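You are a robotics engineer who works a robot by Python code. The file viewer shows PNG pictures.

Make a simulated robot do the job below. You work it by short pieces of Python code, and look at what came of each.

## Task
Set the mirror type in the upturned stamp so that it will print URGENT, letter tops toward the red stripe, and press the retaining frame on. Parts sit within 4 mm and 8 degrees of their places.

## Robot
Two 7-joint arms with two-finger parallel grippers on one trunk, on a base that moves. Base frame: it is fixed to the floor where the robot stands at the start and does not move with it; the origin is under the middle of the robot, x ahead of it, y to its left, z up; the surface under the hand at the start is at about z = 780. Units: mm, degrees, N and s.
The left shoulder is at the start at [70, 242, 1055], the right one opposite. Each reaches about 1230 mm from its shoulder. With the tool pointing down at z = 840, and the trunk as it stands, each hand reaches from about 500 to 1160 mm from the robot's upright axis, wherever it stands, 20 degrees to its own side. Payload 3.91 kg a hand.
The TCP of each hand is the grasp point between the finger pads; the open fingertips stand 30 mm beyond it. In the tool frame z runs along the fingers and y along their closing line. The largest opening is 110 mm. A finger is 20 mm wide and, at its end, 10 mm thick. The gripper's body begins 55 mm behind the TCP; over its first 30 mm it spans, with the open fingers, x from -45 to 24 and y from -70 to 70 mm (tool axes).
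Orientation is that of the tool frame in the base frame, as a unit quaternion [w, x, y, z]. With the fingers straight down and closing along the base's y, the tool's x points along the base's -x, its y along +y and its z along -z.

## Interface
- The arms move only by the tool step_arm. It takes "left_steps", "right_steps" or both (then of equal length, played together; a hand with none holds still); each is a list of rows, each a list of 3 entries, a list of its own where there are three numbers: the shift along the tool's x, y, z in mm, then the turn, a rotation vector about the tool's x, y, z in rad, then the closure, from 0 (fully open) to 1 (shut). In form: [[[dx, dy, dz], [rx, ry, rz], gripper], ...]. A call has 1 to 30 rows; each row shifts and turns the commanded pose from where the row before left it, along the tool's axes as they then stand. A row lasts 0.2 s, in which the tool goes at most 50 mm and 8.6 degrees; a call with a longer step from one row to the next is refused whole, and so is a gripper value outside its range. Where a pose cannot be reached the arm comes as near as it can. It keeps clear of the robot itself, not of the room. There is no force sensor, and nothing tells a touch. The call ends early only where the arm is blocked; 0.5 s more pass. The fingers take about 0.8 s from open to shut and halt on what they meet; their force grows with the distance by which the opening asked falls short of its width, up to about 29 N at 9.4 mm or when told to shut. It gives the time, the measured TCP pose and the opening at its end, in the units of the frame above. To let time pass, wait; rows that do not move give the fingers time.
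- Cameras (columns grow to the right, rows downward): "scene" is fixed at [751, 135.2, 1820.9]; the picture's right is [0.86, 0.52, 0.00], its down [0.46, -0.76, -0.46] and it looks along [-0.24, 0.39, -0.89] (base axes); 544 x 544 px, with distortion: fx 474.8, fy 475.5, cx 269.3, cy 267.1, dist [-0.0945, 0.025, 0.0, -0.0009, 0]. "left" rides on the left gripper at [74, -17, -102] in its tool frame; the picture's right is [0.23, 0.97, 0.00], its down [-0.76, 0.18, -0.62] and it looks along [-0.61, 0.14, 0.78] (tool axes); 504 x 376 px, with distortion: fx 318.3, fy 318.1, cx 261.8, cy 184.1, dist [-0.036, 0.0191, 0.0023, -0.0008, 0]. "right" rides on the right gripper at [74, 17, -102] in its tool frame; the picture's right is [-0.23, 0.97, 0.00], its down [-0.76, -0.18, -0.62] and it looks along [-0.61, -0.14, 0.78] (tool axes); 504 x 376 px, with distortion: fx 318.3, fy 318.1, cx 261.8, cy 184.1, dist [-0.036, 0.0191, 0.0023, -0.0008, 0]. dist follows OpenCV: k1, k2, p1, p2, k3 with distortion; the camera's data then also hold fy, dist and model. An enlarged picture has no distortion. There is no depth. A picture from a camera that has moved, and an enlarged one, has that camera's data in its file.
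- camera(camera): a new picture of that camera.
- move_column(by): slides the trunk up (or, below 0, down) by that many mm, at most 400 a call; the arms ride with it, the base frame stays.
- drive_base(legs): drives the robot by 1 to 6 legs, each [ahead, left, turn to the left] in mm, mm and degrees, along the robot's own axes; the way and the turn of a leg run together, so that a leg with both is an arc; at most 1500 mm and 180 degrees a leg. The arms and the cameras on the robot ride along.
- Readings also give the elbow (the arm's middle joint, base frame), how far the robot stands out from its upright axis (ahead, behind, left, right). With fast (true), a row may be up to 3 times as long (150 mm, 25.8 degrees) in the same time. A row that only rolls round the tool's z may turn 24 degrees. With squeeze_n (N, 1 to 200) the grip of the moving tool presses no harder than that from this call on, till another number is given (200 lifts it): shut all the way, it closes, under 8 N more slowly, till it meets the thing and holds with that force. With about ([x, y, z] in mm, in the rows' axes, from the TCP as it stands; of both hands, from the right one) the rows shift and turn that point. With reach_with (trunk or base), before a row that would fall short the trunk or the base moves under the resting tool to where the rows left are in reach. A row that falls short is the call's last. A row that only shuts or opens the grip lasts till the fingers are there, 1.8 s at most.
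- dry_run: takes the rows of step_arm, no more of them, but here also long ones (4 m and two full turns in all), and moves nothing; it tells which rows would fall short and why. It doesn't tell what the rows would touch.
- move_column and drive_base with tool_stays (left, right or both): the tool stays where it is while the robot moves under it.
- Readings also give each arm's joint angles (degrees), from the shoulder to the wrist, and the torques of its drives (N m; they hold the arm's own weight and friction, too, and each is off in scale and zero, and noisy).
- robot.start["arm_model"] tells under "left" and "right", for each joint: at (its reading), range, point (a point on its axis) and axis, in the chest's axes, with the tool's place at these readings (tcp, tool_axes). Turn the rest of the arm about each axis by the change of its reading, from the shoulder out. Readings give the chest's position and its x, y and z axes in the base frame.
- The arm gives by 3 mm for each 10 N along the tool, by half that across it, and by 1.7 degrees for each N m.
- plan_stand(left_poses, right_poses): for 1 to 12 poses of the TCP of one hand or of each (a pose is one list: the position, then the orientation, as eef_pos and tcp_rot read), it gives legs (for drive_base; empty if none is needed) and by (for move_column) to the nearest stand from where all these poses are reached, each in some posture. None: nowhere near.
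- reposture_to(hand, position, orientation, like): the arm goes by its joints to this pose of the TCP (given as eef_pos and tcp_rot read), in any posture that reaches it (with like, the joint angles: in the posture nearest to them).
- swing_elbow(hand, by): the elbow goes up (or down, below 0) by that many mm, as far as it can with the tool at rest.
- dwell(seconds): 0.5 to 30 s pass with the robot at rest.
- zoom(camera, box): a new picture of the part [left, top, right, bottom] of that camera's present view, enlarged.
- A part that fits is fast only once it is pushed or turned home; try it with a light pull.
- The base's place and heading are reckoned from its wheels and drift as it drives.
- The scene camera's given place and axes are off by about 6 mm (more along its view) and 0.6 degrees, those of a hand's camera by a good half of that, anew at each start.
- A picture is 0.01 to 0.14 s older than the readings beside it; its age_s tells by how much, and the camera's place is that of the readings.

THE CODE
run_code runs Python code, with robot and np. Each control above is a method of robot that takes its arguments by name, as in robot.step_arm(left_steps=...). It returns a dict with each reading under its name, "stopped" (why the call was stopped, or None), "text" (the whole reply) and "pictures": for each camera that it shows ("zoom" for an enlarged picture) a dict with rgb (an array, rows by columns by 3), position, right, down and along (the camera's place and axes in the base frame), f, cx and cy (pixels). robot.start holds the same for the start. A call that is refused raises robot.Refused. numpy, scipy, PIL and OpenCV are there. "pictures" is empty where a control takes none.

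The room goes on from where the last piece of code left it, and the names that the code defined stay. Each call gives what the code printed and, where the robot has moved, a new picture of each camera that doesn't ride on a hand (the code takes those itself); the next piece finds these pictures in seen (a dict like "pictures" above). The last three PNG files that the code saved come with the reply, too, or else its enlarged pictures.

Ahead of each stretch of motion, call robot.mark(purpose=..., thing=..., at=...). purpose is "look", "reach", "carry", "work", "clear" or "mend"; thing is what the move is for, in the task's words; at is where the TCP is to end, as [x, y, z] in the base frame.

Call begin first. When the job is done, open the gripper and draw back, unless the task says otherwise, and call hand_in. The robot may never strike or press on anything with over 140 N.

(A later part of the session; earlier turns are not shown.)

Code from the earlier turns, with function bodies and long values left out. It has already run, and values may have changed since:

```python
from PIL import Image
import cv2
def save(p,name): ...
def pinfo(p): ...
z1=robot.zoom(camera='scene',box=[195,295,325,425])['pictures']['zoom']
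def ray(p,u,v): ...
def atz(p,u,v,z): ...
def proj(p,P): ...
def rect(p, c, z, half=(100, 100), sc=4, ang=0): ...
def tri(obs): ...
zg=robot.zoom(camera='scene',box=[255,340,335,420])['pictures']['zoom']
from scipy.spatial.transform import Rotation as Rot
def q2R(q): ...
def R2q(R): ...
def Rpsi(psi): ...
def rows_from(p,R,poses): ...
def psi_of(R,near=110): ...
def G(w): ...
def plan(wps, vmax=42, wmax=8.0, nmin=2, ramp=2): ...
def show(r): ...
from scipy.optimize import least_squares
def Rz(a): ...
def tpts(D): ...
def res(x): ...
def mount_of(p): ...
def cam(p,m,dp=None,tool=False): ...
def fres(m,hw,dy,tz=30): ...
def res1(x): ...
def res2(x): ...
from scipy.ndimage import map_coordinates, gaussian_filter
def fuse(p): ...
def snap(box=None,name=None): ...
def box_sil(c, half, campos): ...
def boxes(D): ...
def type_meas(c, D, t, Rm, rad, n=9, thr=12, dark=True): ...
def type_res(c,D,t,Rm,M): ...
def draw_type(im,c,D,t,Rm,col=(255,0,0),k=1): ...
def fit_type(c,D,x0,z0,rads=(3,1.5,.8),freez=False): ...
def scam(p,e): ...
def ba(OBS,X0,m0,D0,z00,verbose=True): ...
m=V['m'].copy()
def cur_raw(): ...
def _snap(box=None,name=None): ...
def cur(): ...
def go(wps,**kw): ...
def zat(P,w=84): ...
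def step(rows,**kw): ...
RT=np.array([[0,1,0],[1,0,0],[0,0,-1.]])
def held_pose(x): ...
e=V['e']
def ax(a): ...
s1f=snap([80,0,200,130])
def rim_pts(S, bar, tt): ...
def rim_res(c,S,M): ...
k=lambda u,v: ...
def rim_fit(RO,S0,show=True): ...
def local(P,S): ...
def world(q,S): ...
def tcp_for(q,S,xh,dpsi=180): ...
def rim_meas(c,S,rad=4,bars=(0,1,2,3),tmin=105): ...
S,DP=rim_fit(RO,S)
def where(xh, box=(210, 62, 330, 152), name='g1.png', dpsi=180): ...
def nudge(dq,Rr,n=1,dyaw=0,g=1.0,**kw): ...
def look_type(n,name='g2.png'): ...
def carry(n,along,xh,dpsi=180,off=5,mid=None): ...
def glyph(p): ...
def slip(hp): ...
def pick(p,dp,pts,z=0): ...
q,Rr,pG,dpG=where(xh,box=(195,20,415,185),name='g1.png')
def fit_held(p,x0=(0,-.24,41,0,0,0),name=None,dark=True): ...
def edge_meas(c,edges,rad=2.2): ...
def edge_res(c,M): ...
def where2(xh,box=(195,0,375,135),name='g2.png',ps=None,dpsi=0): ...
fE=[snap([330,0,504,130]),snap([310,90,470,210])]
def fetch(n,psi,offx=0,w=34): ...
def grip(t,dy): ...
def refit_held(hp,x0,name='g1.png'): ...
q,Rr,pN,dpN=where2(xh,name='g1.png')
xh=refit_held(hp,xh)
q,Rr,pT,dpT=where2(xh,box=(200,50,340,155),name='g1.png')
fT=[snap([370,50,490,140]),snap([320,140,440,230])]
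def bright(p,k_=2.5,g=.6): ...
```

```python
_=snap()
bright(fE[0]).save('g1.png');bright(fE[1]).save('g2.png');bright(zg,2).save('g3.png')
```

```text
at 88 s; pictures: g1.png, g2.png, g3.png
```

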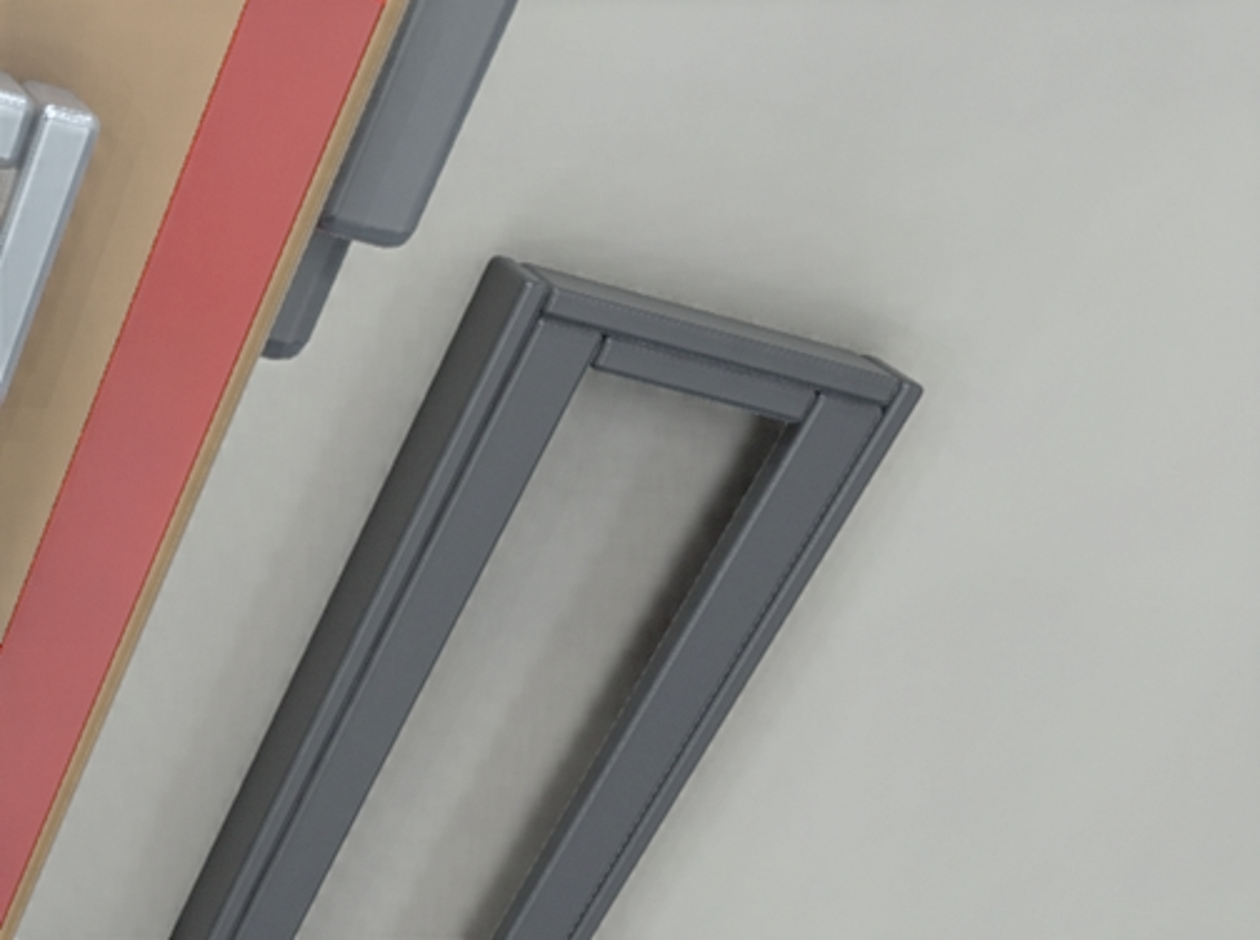

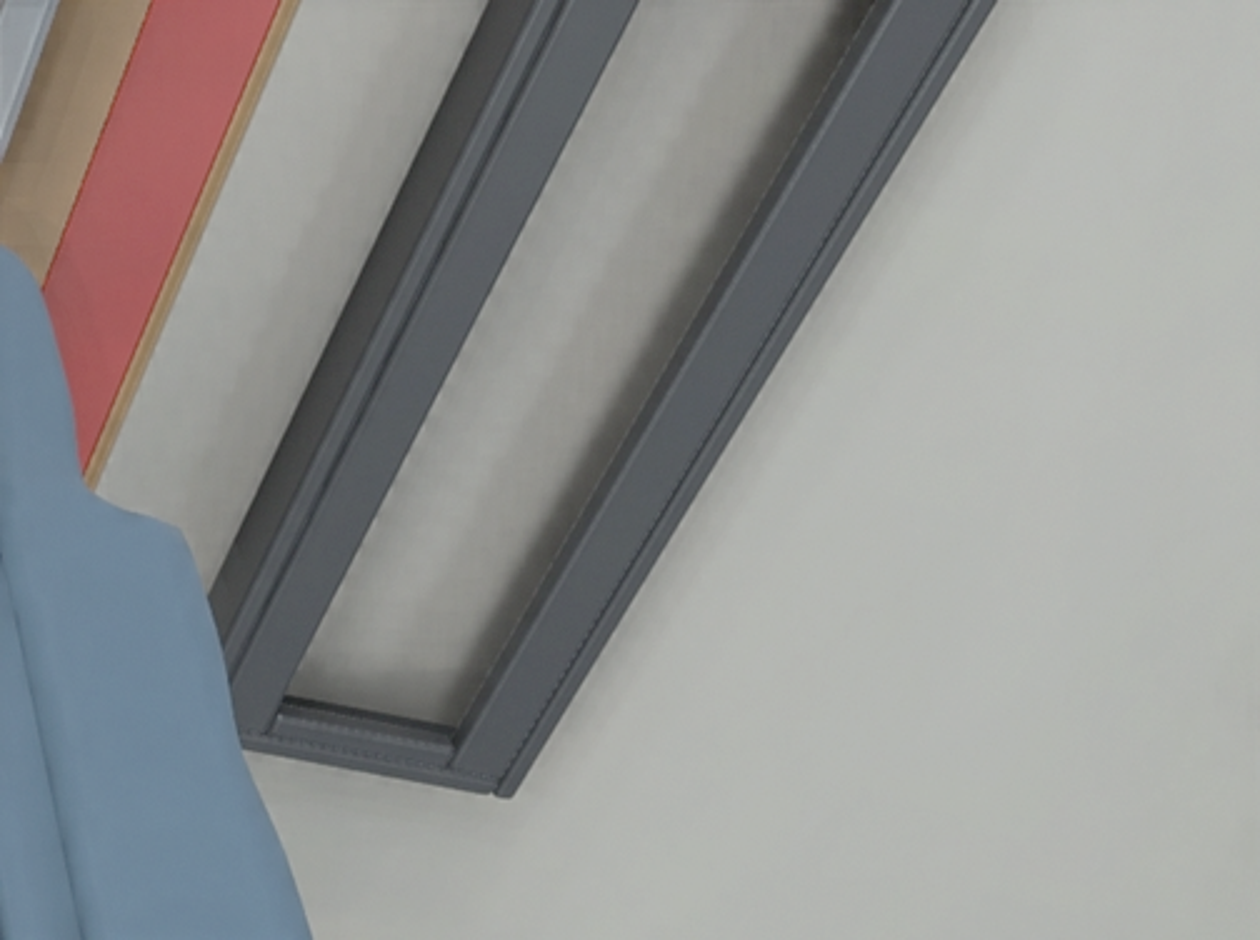

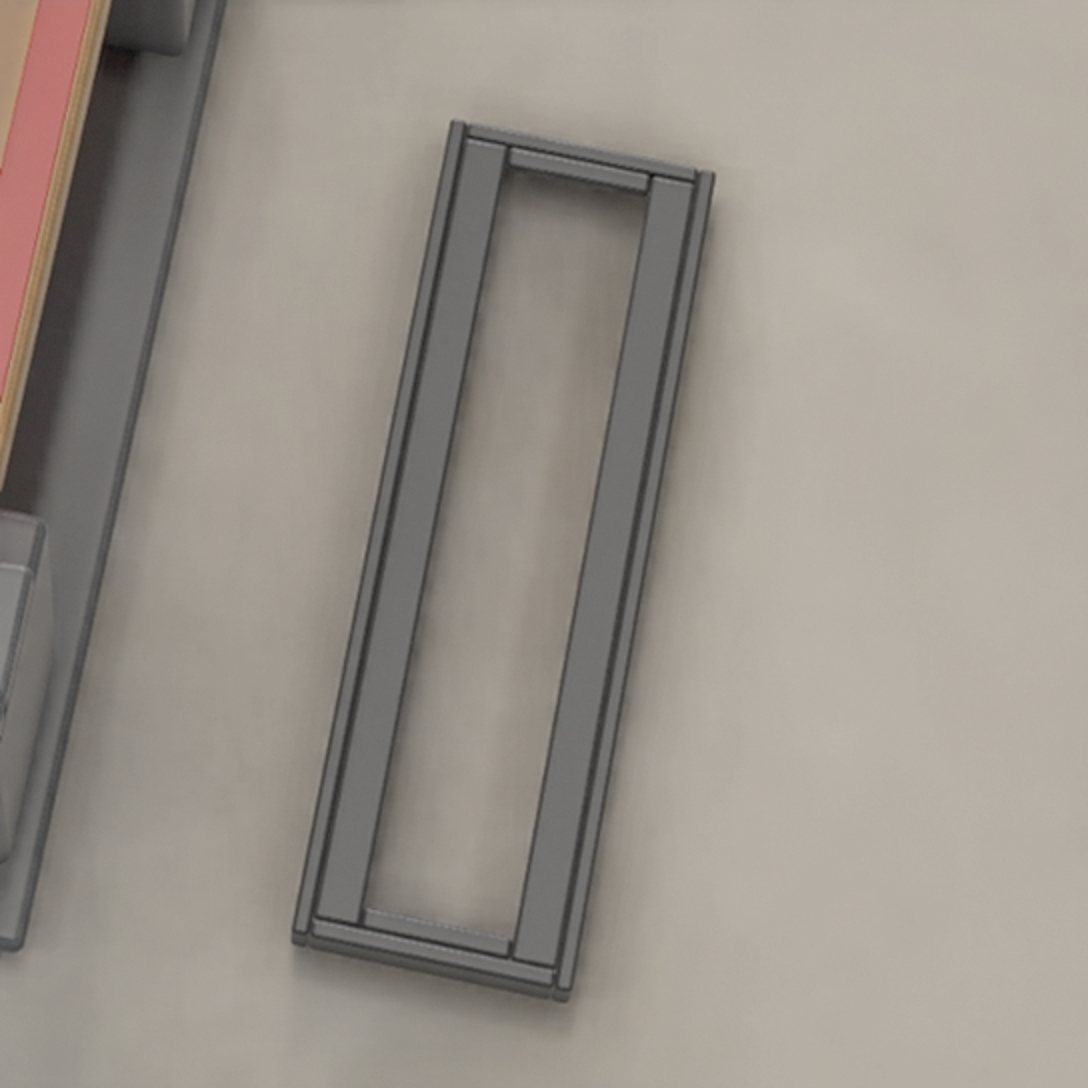

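```python
kk=lambda u,v,s_:((u+.5)/s_-.5,(v+.5)/s_-.5)
FOB=[('E',fE[0],2.5,[('t',1,1,923,388),('t',-1,1,529,280),('b',-1,1,494,255),('w',-1,1,593,367),('w',1,1,800,421),('i',-1,1,541,316),('i',1,1,884,406)]),
('E',fE[1],2.5,[('t',1,-1,511,800),('w',1,-1,457,747)]),
('T',fT[0],2.5,[('t',1,1,618,591),('t',-1,1,88,463),('b',-1,1,52,410),('w',-1,1,178,562),('w',1,1,456,632),('i',-1,1,108,502),('i',1,1,565,613)]),
('s1',s1f,2,[('t',1,1,293,663),('t',-1,1,564,717),('b',-1,1,580,690)]),
('s',zg,2,[('t',-1,1,452,120),('t',1,1,716,172),('t',1,-1,571,990),('t',-1,-1,291,936),('w',-1,1,507,164),('w',1,1,646,191),('w',-1,-1,364,911),('w',1,-1,512,942),('i',-1,1,466,138),('i',1,1,695,180),('i',-1,-1,314,919),('i',1,-1,556,967)])]
def fpt(FD,kind,sx,sy):
    A,B,Hf,a,b,ai,bi=FD
    return np.array({'t':(sx*A,sy*B,Hf),'b':(sx*A,sy*B,0),'w':(sx*a,sy*b,Hf),'i':(sx*ai,sy*bi,Hf)}[kind])
def res(x):
    r=[]
    for key,p_,s_,pts in FOB:
        c=scam(p_,e+np.r_[x[11:14],0,0,0]) if key=='s' else cam(p_,m,x[14+6*['E','T','s1'].index(key):][:6])
        for kind,sx,sy,u,v in pts:
            r+=list((proj(c,x[:3]+Rz(x[3])@fpt(x[4:11],kind,sx,sy))[0]-kk(u,v,s_))/1.0)
    return np.r_[r,x[11:14]/2,x[14:]/np.tile([.7,.7,.7,.1,.1,.1],3)]
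f=least_squares(res,np.r_[665,385,781,20,22,68,10,12,62,19.5,65.5,np.zeros(21)],loss='soft_l1')
print(f.x[:11],'\n',np.sqrt(np.diag(np.linalg.inv(f.jac.T@f.jac)))[:11],np.sqrt(np.mean(f.fun**2)))
FP=f.x[:4].copy();FD=f.x[4:11].copy();print('frame in channel coords',local(FP[:3],S))
c=scam(z1,e+np.r_[.7,-.9,1.06,0,0,0])
print('cradle',[local(atz(c,u,v,878),S) for u,v in [(320,86),(262,350),(247,416),(68,378)]],'plate',[local(atz(c,u,v,784),S) for u,v in [(332,126),(258,476)]])
```

```text
[665.4  384.58 779.74  19.98  22.57  68.59  10.27  11.99  62.69  19.6   65.91] 
 [0.59 0.49 1.04 0.07 0.11 0.21 0.38 0.1  0.19 0.11 0.21] 0.5481711772175112
frame in channel coords [ 114.15  -20.12 -107.45]
cradle [array([44.76, 84.59, -9.19]), array([ 44.66, -55.47,  -9.19]), array([ 44.4 , -87.84,  -9.19]), array([-43.89, -87.79,  -9.19])] plate [array([  49.92,   99.1 , -103.19]), array([  50.33,  -97.01, -103.19])]
at 88 s; pictures: none, as the robot has not moved
```

```python
p0_,R0_=cur()
gp=FP[:3]+Rz(FP[3])@np.array([1.5,20,0])+[0,0,36]
robot.mark(purpose='clear',thing='type T',at=(p0_+[0,0,30]).tolist())
robot.mark(purpose='reach',thing='retaining frame',at=gp.tolist())
lg=local(gp,S);l0=local(p0_,S)
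r=go([(p0_+[0,0,26],20,G(36)),(world([45,30,78],S),20,G(52)),(world([lg[0]-8,4,52],S),20,G(62)),(world([lg[0],lg[1],-15],S),20,G(62)),(gp,FP[3],G(62))],ramp=3,vmax=36)
f1=snap(name='g1.png');f1z=snap([170,0,400,172]);bright(f1z).save('g2.png')
```

```text
t 90.4 pos [659.2 405.  816.3] psi 19.95 z-axis deg [-0.09  0.07] w 62.2 stopped None
   joints [-43.2, 125.4, 24.7, 117.6, 103.1, -58.1, -25.6] tq [31.76, 25.03, 13.7, -4.17, -0.11, 0.16, 0.33] elbow [317.2, 674.2, 1271.0] chest [9.7, 2.6, 1054.3]
   target [659.98 403.89 815.74] eef-t [-0.78  1.11  0.56] cam-t [0.05 1.15 0.57] fused psi 19.98 tilt [-0.21  0.11]
at 90 s; pictures: scene, g1.png, g2.png
```

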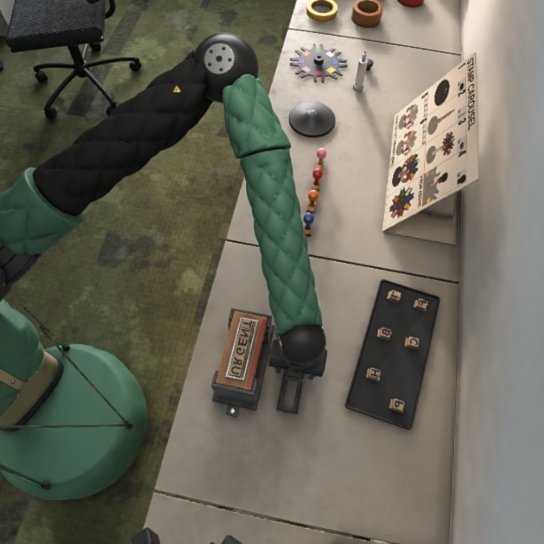

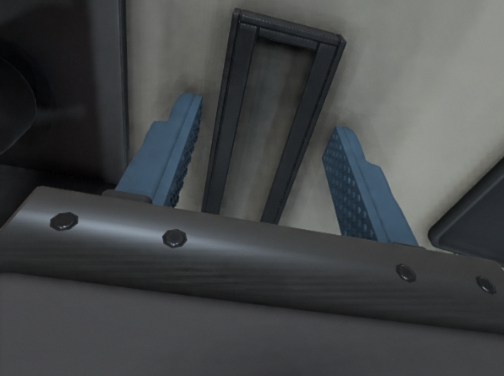

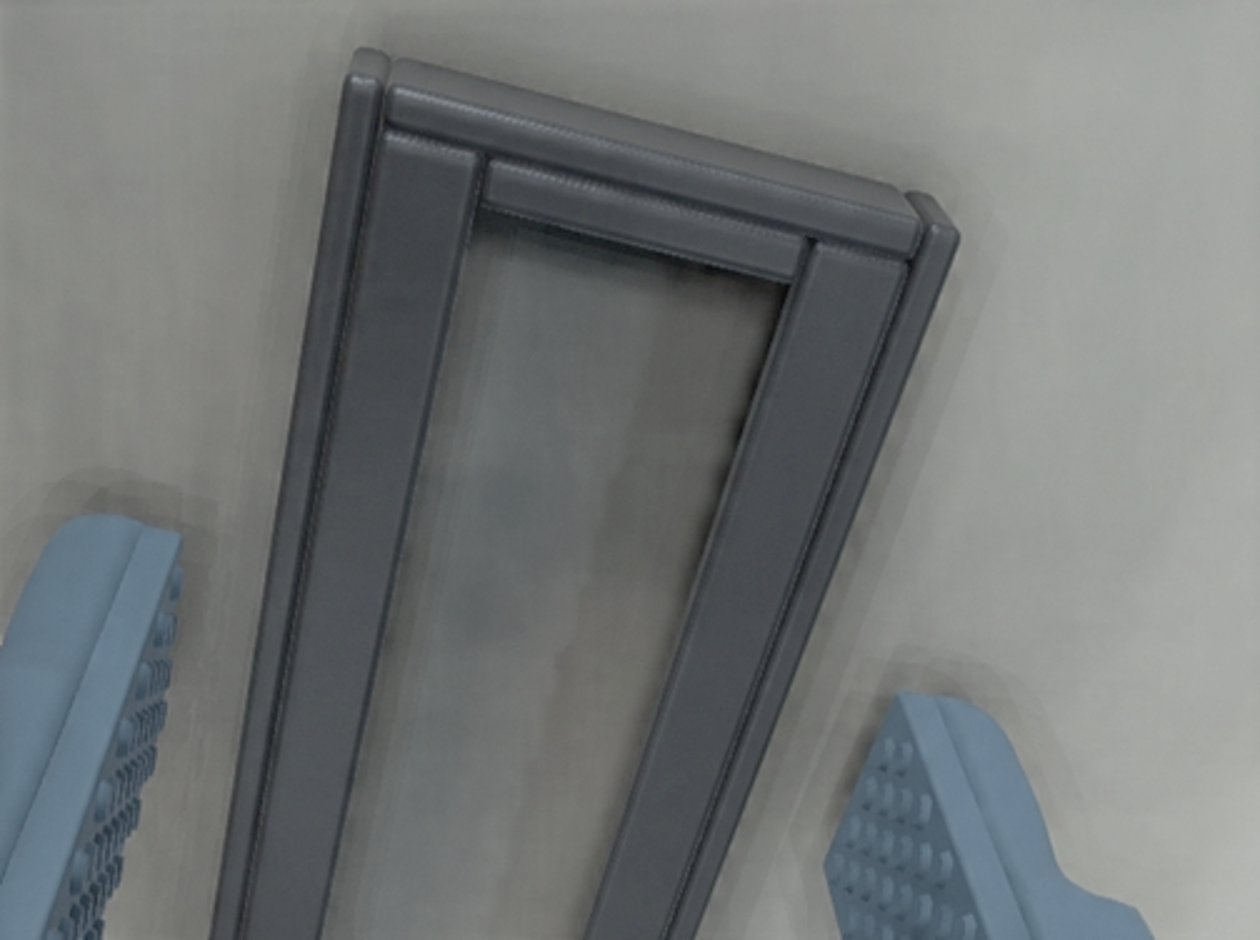

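```python
def frame_pose(x): return x[:3],Rot.from_rotvec(np.radians(x[3:6])).as_matrix()@RT   # in the tool frame
def frame_edges(FD):
    A,B,Hf,a,b,ai,bi=FD;h=Hf-.3
    return [('ol',(-A,-50,h),(-A,66,h),(-1,0,0),70,1),('or',(A,-50,h),(A,66,h),(1,0,0),70,1),('wl',(-a,-50,h),(-a,58,h),(1,0,0),70,1),
            ('gl',(-ai,-50,h),(-ai,63,h),(1,0,0),60,0),('gr',(ai,-50,h),(ai,63,h),(1,0,0),60,0),('ge',(-17,bi,h),(17,bi,h),(0,1,0),24,0)]
def frame_meas(c,x,rad,only=None):
    t,Rm=frame_pose(x);img=gaussian_filter(c['rgb'].astype(float),(0.6,0.6,0));ch=np.log(img.mean(2)+8);out=[]
    for name,P0,P1,nr,n,typ in frame_edges(FD):
        if only and name not in only:continue
        for a in np.linspace(0,1,n):
            Pl=np.array(P0)*(1-a)+np.array(P1)*a;ss=np.arange(-rad,rad,.03);q=proj(c,t+(Pl+ss[:,None]*np.array(nr))@Rm.T)
            if q.min()<2 or q[:,0].max()>ch.shape[1]-3 or q[:,1].max()>ch.shape[0]-3:continue
            qb=proj(cam(f1,m,tool=True),t+Rm@Pl)[0]
            if qb[1]>205+(qb[0]-200)*.15:continue
            v=map_coordinates(ch,[q[:,1],q[:,0]],order=1);rb=map_coordinates(img[...,2]-img[...,0],[q[:,1],q[:,0]],order=1)
            if rb.max()>22:continue
            g=np.gradient(v,.03) if typ else gaussian_filter(v,14)-v
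            g[:8]=0;g[-8:]=0;i=np.argmax(g)
            if g[i]<(0.6 if typ else .06) or i<10 or i>len(g)-11:continue
            w=np.clip(g[i-8:i+9]-g[i]*.4,0,None);sp=(ss[i-8:i+9]*w).sum()/w.sum()
            out.append((name,Pl,np.array(nr,float),proj(c,t+Rm@(Pl+sp*np.array(nr)))[0]))
    return out
def frame_res(c,x,M):
    if not M:return np.zeros(0)
    t,Rm=frame_pose(x);P=np.array([o[1] for o in M]);N=np.array([o[2] for o in M]);uv=np.array([o[3] for o in M])
    d=(np.array(c['along'])+np.outer((uv[:,0]-c['cx'])/c['f'],c['right'])+np.outer((uv[:,1]-c['cy'])/c['f'],c['down']))@Rm;o_=Rm.T@(c['position']-t)
    Q=o_+d*((P[:,2]-o_[2])/d[:,2])[:,None];return ((Q-P)*N).sum(1)
def fit_frame(x0,rads=(1.2,.8),only=None,name=None):
    ps=[snap([215,0,365,112]),snap([190,105,350,225])];cs=[cam(p,m,tool=True) for p in ps];x=np.array(x0,float)
    for rad in rads:
        Ms=[frame_meas(c,x,rad,only) for c in cs]
        f=least_squares(lambda y:np.concatenate([frame_res(c,y,M)/.1 for c,M in zip(cs,Ms)]+[y[3:5]/[.25,1.]]),x,loss='soft_l1');x=f.x
    for c,M in zip(cs,Ms):
        rr=frame_res(c,x,M);nm=np.array([o[0] for o in M]);print({a:(int((nm==a).sum()),round(float(np.median(rr[nm==a])),2)) for a in sorted(set(nm.tolist()))})
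    print('frame in tool',x,'sd',np.sqrt(np.diag(np.linalg.inv(f.jac.T@f.jac))))
    if name:
        im=np.array(bright(ps[0]));
        for o in Ms[0]:cv2.circle(im,tuple(((o[3]+.5)*2.5-.5).round().astype(int).tolist()),2,(0,255,0),-1)
        Image.fromarray(im).save(name)
    return x
c=cam(f1z,m,tool=True);pts=[('t',1,1,961,233),('t',-1,1,343,76),('b',-1,1,354,43),('w',-1,1,478,207),('w',1,1,793,286),('i',-1,1,384,124),('i',1,1,912,263)]
def res(x):
    t,Rm=frame_pose(x);return np.r_[np.concatenate([proj(c,t+Rm@fpt(FD,kd,sx,sy))[0]-kk(u,v,2.5) for kd,sx,sy,u,v in pts]),x[3:6]/.3]
f=least_squares(res,[-20,-1.5,36,0,0,0]);print(f.x,f.fun)
xf=fit_frame(f.x,name='g1.png')
zs=robot.zoom(camera='scene',box=[203,305,289,391])['pictures']['zoom']
Image.fromarray(rect(scam(zs,e+np.r_[.7,-.9,1.06,0,0,0]),S[:2],S[2],half=(80,40),sc=9,ang=S[3])).save('g2.png')
```

```text
[-20.66  -1.99  34.57   0.06   0.06   0.06] [ 0.51  0.86  0.79 -0.6   0.32  0.87 -0.38 -1.61  1.14 -1.08 -1.45  1.43 -0.9   0.12  0.19  0.19  0.19]
{'ge': (24, 0.02), 'gl': (19, -0.14), 'gr': (14, 0.26), 'ol': (24, -0.12), 'or': (17, -0.08), 'wl': (18, -0.03)}
{'gl': (32, -0.2), 'gr': (37, 0.28), 'ol': (37, -0.16), 'or': (42, -0.09), 'wl': (40, -0.03)}
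frame in tool [-20.61  -1.68  33.92  -2.41  -0.31  -0.01] sd [0.07 0.08 0.18 0.46 0.17 0.03]
at 90 s; pictures: g1.png, g2.png
```

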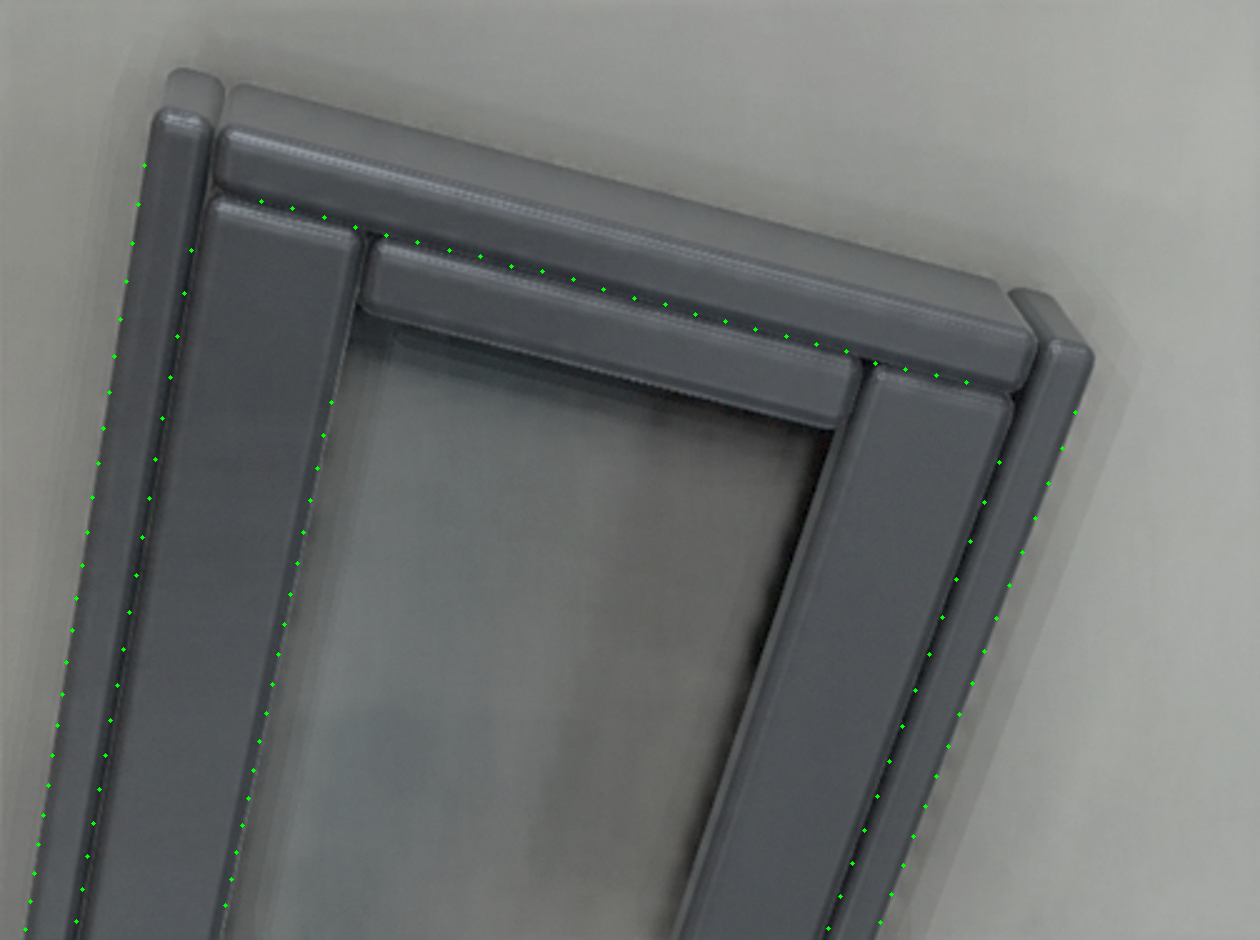

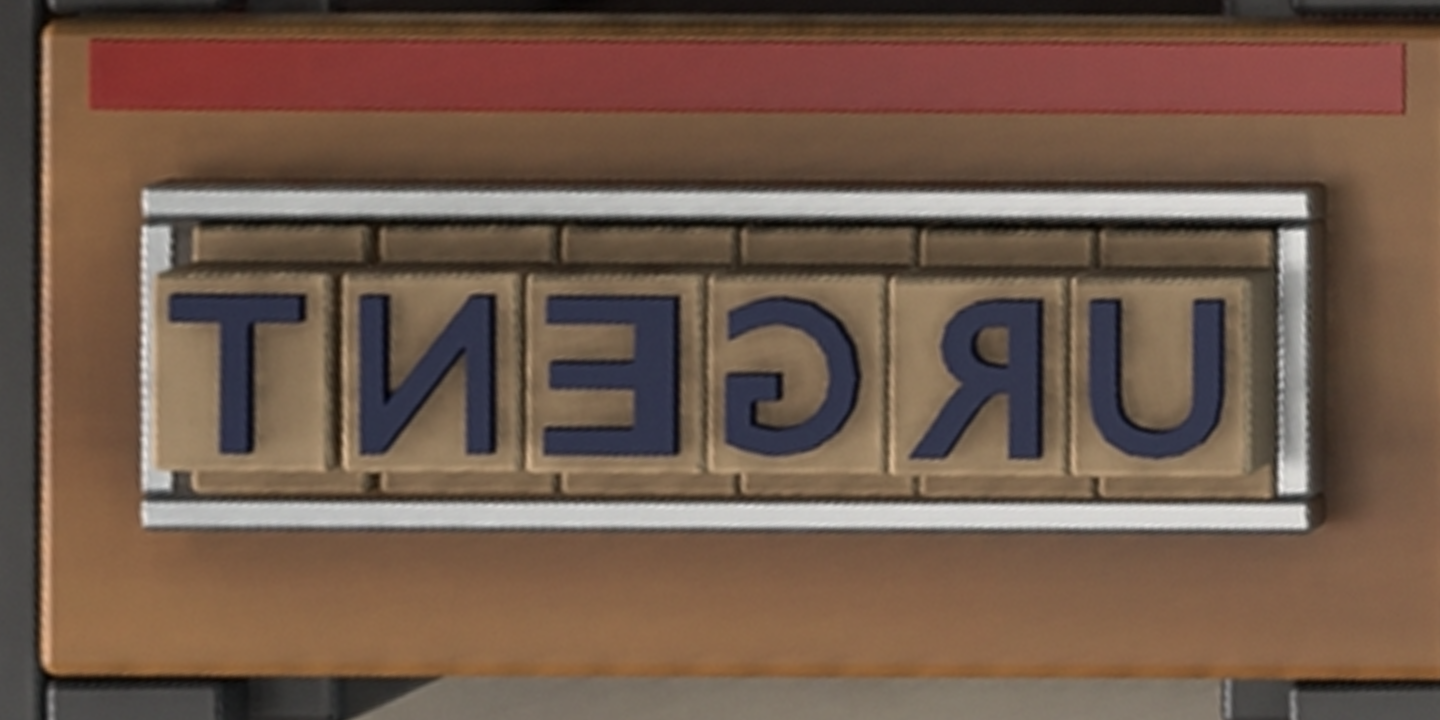

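```python
r=step([[[0,-1.6,1.8],[0,0,0],G(53)],[[0,0,0],[0,0,0],1.0]],squeeze_n=26)
def fit_frame(x0,rads=(1.2,.8),only=None,name=None,roll=.02):
    ps=[snap([215,0,365,112]),snap([190,105,350,225])];cs=[cam(p,m,tool=True) for p in ps];x=np.array(x0,float)
    for rad in rads:
        Ms=[frame_meas(c,x,rad,only) for c in cs]
        f=least_squares(lambda y:np.concatenate([frame_res(c,y,M)/np.array([.3 if o[0] in('gl','gr') else .1 for o in M]) for c,M in zip(cs,Ms)]+[np.repeat((y[3]+.2)/roll/10,100),[y[4]/1.]]),x,loss='soft_l1');x=f.x
    for c,M in zip(cs,Ms):
        rr=frame_res(c,x,M);nm=np.array([o[0] for o in M]);print({a:(int((nm==a).sum()),round(float(np.median(rr[nm==a])),2)) for a in sorted(set(nm.tolist()))})
    print('frame in tool',x,'sd',np.sqrt(np.diag(np.linalg.inv(f.jac.T@f.jac))))
    if name:
        im=np.array(bright(ps[0]));
        for o in Ms[0]:cv2.circle(im,tuple(((o[3]+.5)*2.5-.5).round().astype(int).tolist()),2,(0,255,0),-1)
        Image.fromarray(im).save(name)
    return x,ps
xf,fps=fit_frame([-20.6,-.25,32.6,-.2,0,0],rads=(2,1.2,.8),name='g1.png')
f2=snap([170,0,400,172]);bright(f2).save('g2.png')
```

```text
t 91.3 pos [658.1 403.3 814.4] psi 19.95 z-axis deg [-0.41  0.01] w 44.9 stopped None
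   joints [-43.4, 125.4, 24.7, 117.7, 103.2, -57.9, -25.6] tq [31.54, 24.71, 12.94, -4.06, -0.15, -0.02, 0.26] elbow [317.5, 672.8, 1268.2] chest [9.6, 2.6, 1054.3]
{'ge': (24, 0.0), 'gl': (18, -0.14), 'gr': (13, 0.3), 'ol': (20, -0.14), 'or': (16, -0.01), 'wl': (18, -0.1)}
{'gl': (32, -0.2), 'gr': (36, 0.33), 'ol': (17, -0.3), 'or': (32, -0.01), 'wl': (40, -0.06)}
frame in tool [-20.1   -0.47  31.61  -0.21  -0.36  -0.07] sd [0.06 0.02 0.09 0.02 0.15 0.04]
at 91 s; pictures: scene, g1.png, g2.png
```

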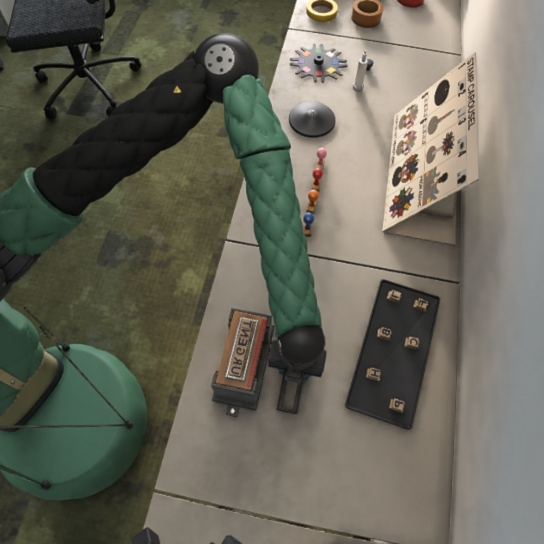

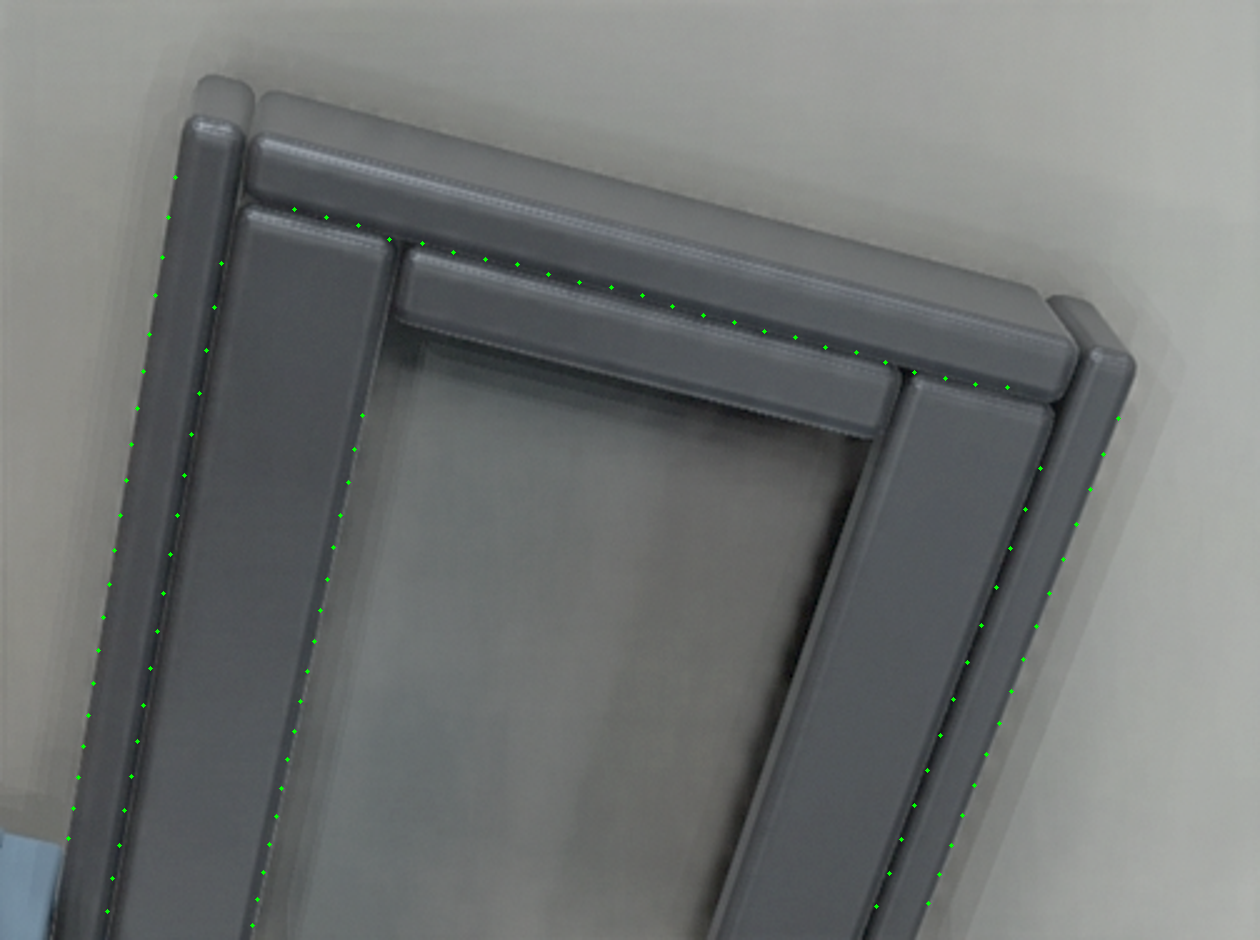

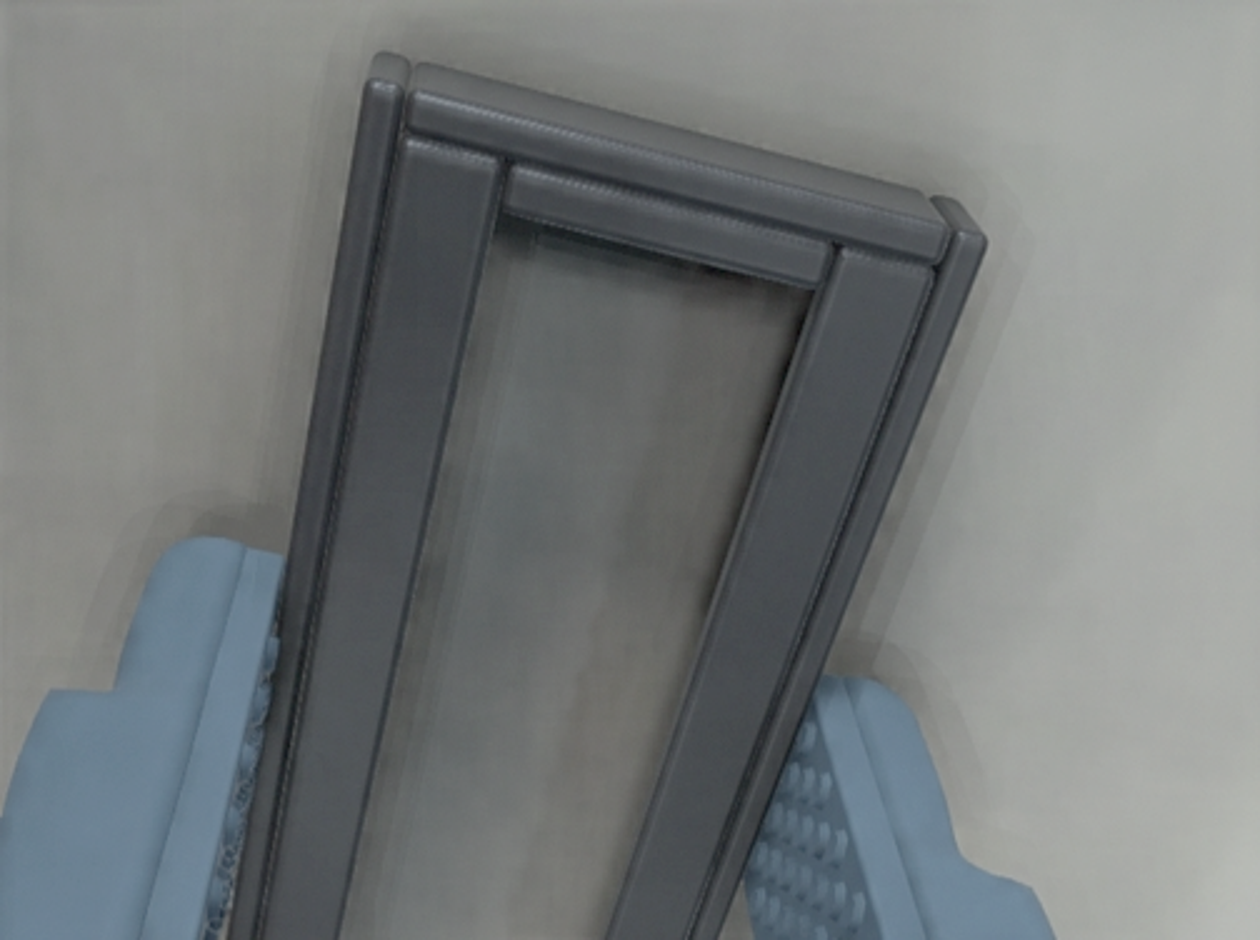

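```python
FD=np.array([22.8,68.7,10.3,12.1,62.7,20.0,65.8])
xf,fps=fit_frame([-20.3,-.25,33,-.2,0,0])
ZW=-7.2
def stripe_meas(c,SE,rad):
    xi,xo,ye=SE;img=gaussian_filter(c['rgb'].astype(float),(0.7,0.7,0));ch=np.log(img[...,0]+5)-np.log(img[...,1]+5);out=[]
    for name,P0,P1,nr,n in [('si',(xi,-70,ZW),(xi,ye-1.5,ZW),(-1,0,0),100),('so',(xo,-70,ZW),(xo,ye-1.5,ZW),(1,0,0),100),('se',(xi+1.2,ye,ZW),(xo-1.2,ye,ZW),(0,1,0),14)]:
        nrw=world(nr,S)-S[:3]
        for a in np.linspace(0,1,n):
            P=world(np.array(P0)*(1-a)+np.array(P1)*a,S);ss=np.arange(-rad,rad,.03);q=proj(c,P+ss[:,None]*nrw)
            if q.min()<2 or q[:,0].max()>ch.shape[1]-3 or q[:,1].max()>ch.shape[0]-3:continue
            v=map_coordinates(ch,[q[:,1],q[:,0]],order=1);g=-np.gradient(v,.03);g[:16]=0;g[-16:]=0;i=np.argmax(g)
            if g[i]<.5 or not(v[i-15]>.6 and .12<v[i+15]<.6):continue
            w=np.clip(g[i-8:i+9]-g[i]*.4,0,None);sp=(ss[i-8:i+9]*w).sum()/w.sum()
            out.append((name,P,nrw,proj(c,P+sp*nrw)[0]))
    return out
SE=np.array([27.,35.,73.])
for p_,d_ in ((pN,dpN),(pT,dpT),(pG,dpG)):
    c=cam(p_,m,d_);M=stripe_meas(c,SE,2.5);rr=edge_res(c,M);nm=np.array([o[0] for o in M]);print({a:(int((nm==a).sum()),round(float(np.median(rr[nm==a])),2),round(float(np.std(rr[nm==a])),2)) for a in sorted(set(nm.tolist()))})
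print(pick(pN,dpN,[(1069,289),(1182,316),(858,836)],ZW),pick(pT,dpT,[(1168,357),(1062,636)],ZW),pick(pT,dpT,[(366,457),(903,572)],-.4))
```

```text
{'ge': (24, 0.0), 'gl': (18, 0.02), 'gr': (13, 0.13), 'ol': (20, -0.12), 'or': (17, 0.01), 'wl': (18, -0.13)}
{'gl': (32, -0.05), 'gr': (37, 0.17), 'ol': (19, -0.26), 'or': (33, 0.01), 'wl': (41, -0.1)}
frame in tool [-20.28  -0.25  33.09  -0.21  -0.34  -0.08] sd [0.06 0.02 0.09 0.02 0.14 0.04]
{'se': (14, 0.68, 0.01), 'si': (27, 0.32, 0.02), 'so': (30, -0.4, 0.01)}
{'se': (8, 1.46, 0.01), 'si': (10, 0.28, 0.01), 'so': (5, -0.37, 0.01)}
{'si': (25, 0.19, 0.05), 'so': (24, -0.26, 0.05)}
[array([26.74, 73.66]), array([34.53, 73.82]), array([26.76, 33.81])] [array([26.75, 74.47]), array([26.83, 57.28])] [array([-14.7 ,  61.98]), array([14.98, 62.14])]
at 91 s; pictures: 284_zoom.png, 285_zoom.png
```

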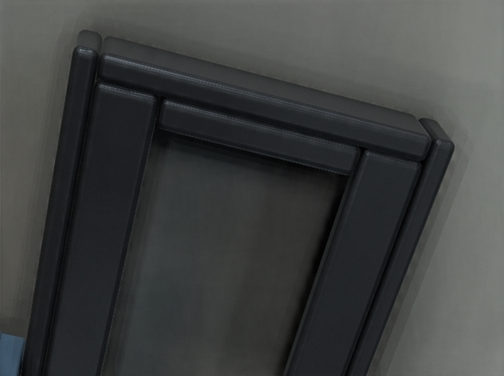

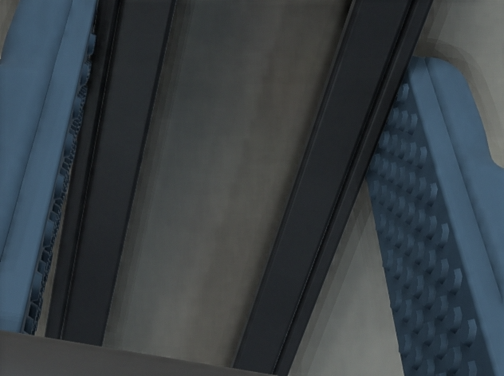

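```python
SE=np.array([26.69,34.6,73.65])
p0_,R0_=cur();l0=local(p0_,S)
tp,ps=tcp_for([0,0,13],S,xf,0);lt=local(tp,S)
robot.mark(purpose='carry',thing='retaining frame',at=tcp_for([0,0,-7],S,xf,0)[0].tolist())
r=go([(world([l0[0]+2,l0[1],-20],S),20,1),(world([l0[0]-4,l0[1]+3,42],S),20,1),(world([62,12,74],S),20,1),(world([6,lt[1],64],S),ps,1),(tp,ps,1)],ramp=3,vmax=32)
def where3(xf,name='g2.png'):
    ps=[snap([300,0,440,105]),snap([280,90,420,195])];dp=np.r_[.9,-.4,-.4,0,0,-.05];d0=dp.copy()
    for rad in (3,1.2):
        Ms=[stripe_meas(cam(p,m,dp),SE,rad) for p in ps]
        def res(dp): return np.concatenate([edge_res(cam(p,m,dp),M)/.1 for p,M in zip(ps,Ms)]+[(dp-d0)/[1,1,.5,.08,.08,.2]])
        f=least_squares(res,dp,loss='soft_l1');dp=f.x
    p=ps[0];Rr=Rot.from_rotvec(np.radians(dp[3:])).as_matrix()@p['R'];t,Rm=frame_pose(xf)
    for p_,M in zip(ps,Ms):
        rr=edge_res(cam(p_,m,dp),M);nm=np.array([o[0] for o in M]);print({a:(int((nm==a).sum()),round(float(np.median(rr[nm==a])),2)) for a in sorted(set(nm.tolist()))})
    ends=[local(p['tcp']+dp[:3]+Rr@(t+Rm@np.array([0,y,0])),S) for y in (66,0,-66)]
    print('dp',dp,'\n frame T end',ends[0],'mid',ends[1],'U end',ends[2],'yaw err %.2f'%np.degrees(-np.arctan2(ends[0][0]-ends[2][0],132)),'tilt',np.degrees(Rr[:2,2]))
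    v=snap([170,0,450,209])
    if name:bright(v,g=.7).save(name)
    return ends,Rr,v,dp
xf2,fps=fit_frame(xf,rads=(1,.7),only=('ge','gl','gr','ol','or'))
ends,Rr,v,dp=where3(xf2)
```

```text
t 94.0 pos [543.5 383.  932.9] psi 20.52 z-axis deg [0.32 0.06] w 44.9 stopped None
   joints [-22.5, 116.2, 21.8, 132.5, 105.6, -71.6, -19.4] tq [21.5, 33.47, 12.86, -5.1, -0.22, 0.08, 0.24] elbow [197.3, 719.3, 1271.3] chest [9.8, 3.8, 1055.7]
   target [544.55 383.49 933.28] eef-t [-1.05 -0.49 -0.38] cam-t [-1.21 -1.16 -0.13] fused psi 20.45 tilt [0.25 0.11]
{'ge': (24, 0.0), 'gl': (18, -0.09), 'gr': (14, 0.09), 'ol': (20, -0.0), 'or': (17, -0.02)}
{'gl': (33, -0.22), 'gr': (37, 0.15), 'ol': (23, -0.02), 'or': (37, -0.01)}
frame in tool [-20.26  -0.04  33.7   -0.2    0.07  -0.18] sd [0.05 0.02 0.07 0.02 0.11 0.02]
{'se': (14, 0.0), 'si': (6, 0.02), 'so': (29, -0.0)}
{'so': (28, 0.0)}
dp [ 0.9  -0.02 -0.58 -0.01  0.    0.12] 
 frame T end [-0.78 65.32 11.64] mid [ 0.04 -0.68 11.56] U end [  0.85 -66.67  11.48] yaw err 0.71 tilt [0.25 0.1 ]
at 94 s; pictures: scene, g2.png
```

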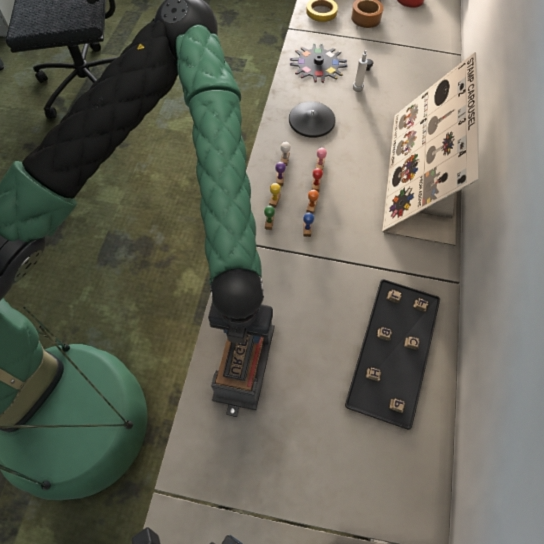

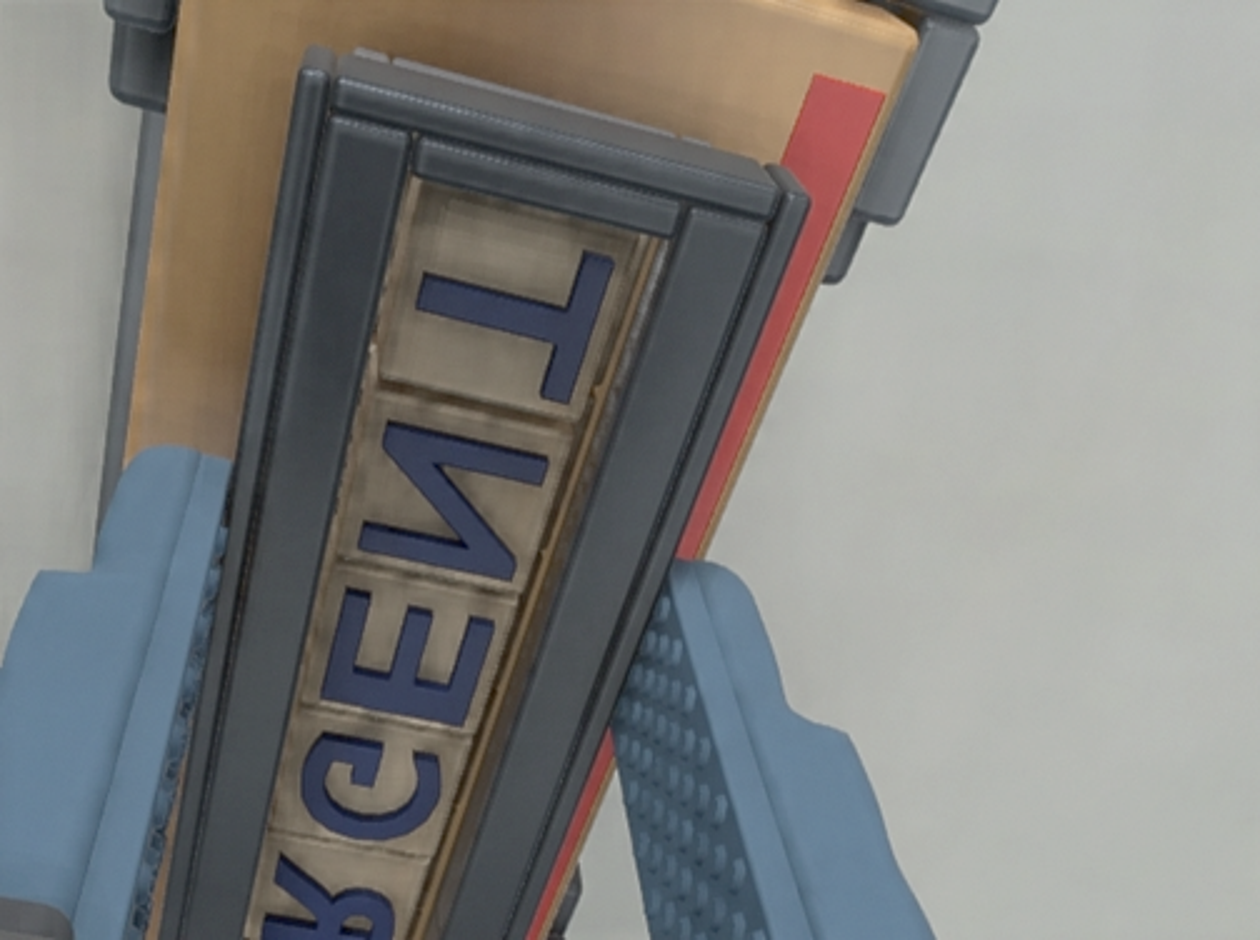

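```python
xf=(xf+xf2)/2
r=step(nudge([0.3,0.7,-4.5],Rr,2,-0.65))
ends,Rr,v,dp=where3(xf)
```

```text
t 94.6 pos [543.8 384.1 926.9] psi 19.95 z-axis deg [0.23 0.12] w 44.9 stopped None
   joints [-23.0, 116.1, 21.6, 132.5, 105.1, -71.2, -20.0] tq [22.44, 32.36, 12.53, -4.77, -0.23, 0.07, 0.33] elbow [200.3, 722.3, 1271.9] chest [9.8, 4.0, 1055.7]
{'se': (14, -0.0), 'si': (5, 0.0), 'so': (28, -0.0)}
{'so': (28, 0.0)}
dp [ 2.19  0.09 -0.35 -0.01 -0.01  0.12] 
 frame T end [ 0.86 65.75  6.27] mid [ 0.99 -0.25  6.46] U end [  1.12 -66.25   6.65] yaw err 0.12 tilt [0.26 0.07]
at 95 s; pictures: scene, g2.png
```

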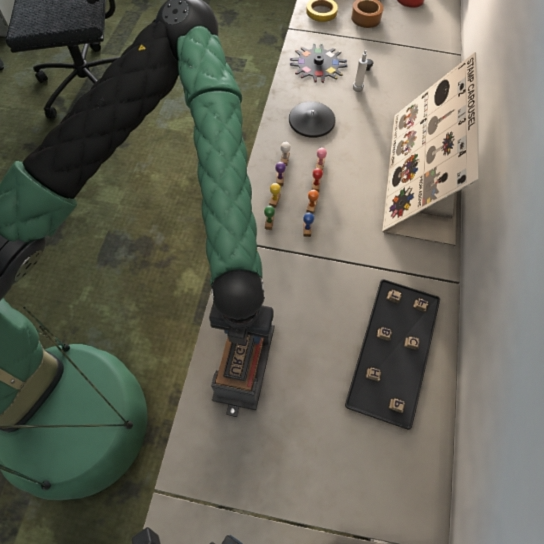

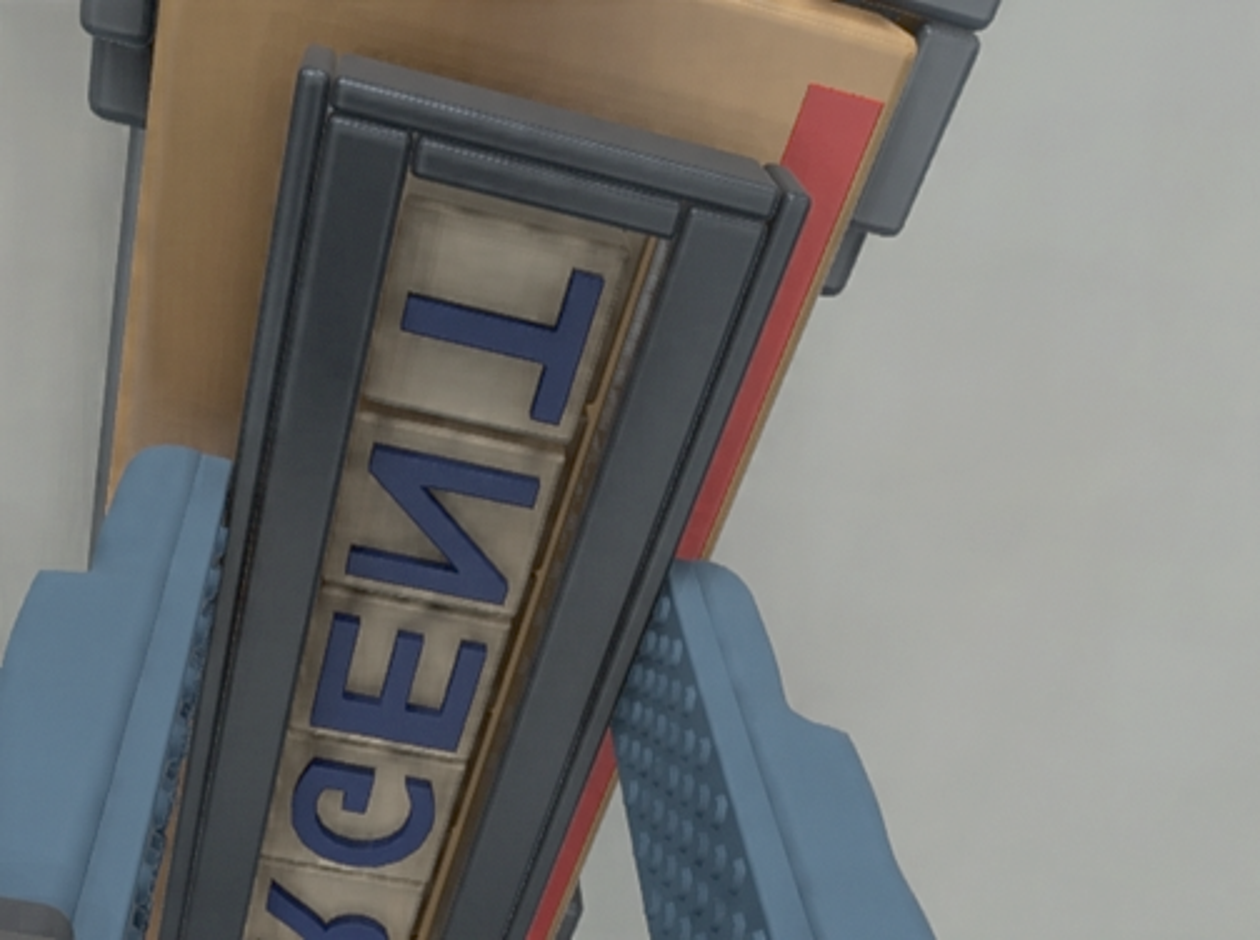

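```python
r=step(nudge([-1.0,0.25,0],Rr,1,-0.1)+nudge([0,0,-5.3],Rr,3))
ends,Rr,v,dp=where3(xf)
```

```text
t 95.9 pos [543.8 384.4 921.1] psi 19.38 z-axis deg [0.16 0.03] w 44.9 stopped None
   joints [-23.4, 115.9, 21.4, 132.6, 104.5, -70.8, -20.3] tq [22.51, 32.24, 12.78, -4.78, -0.15, 0.07, 0.29] elbow [202.1, 726.6, 1270.0] chest [9.7, 3.9, 1055.7]
{'se': (14, -0.0), 'si': (5, 0.02), 'so': (25, -0.0)}
{'so': (20, 0.01)}
dp [ 0.78 -0.42 -0.4  -0.01 -0.    0.1 ] 
 frame T end [ 0.15 66.68  0.47] mid [-0.31  0.68  0.65] U end [ -0.77 -65.32   0.84] yaw err -0.40 tilt [0.16 0.03]
at 96 s; pictures: scene, g2.png
```

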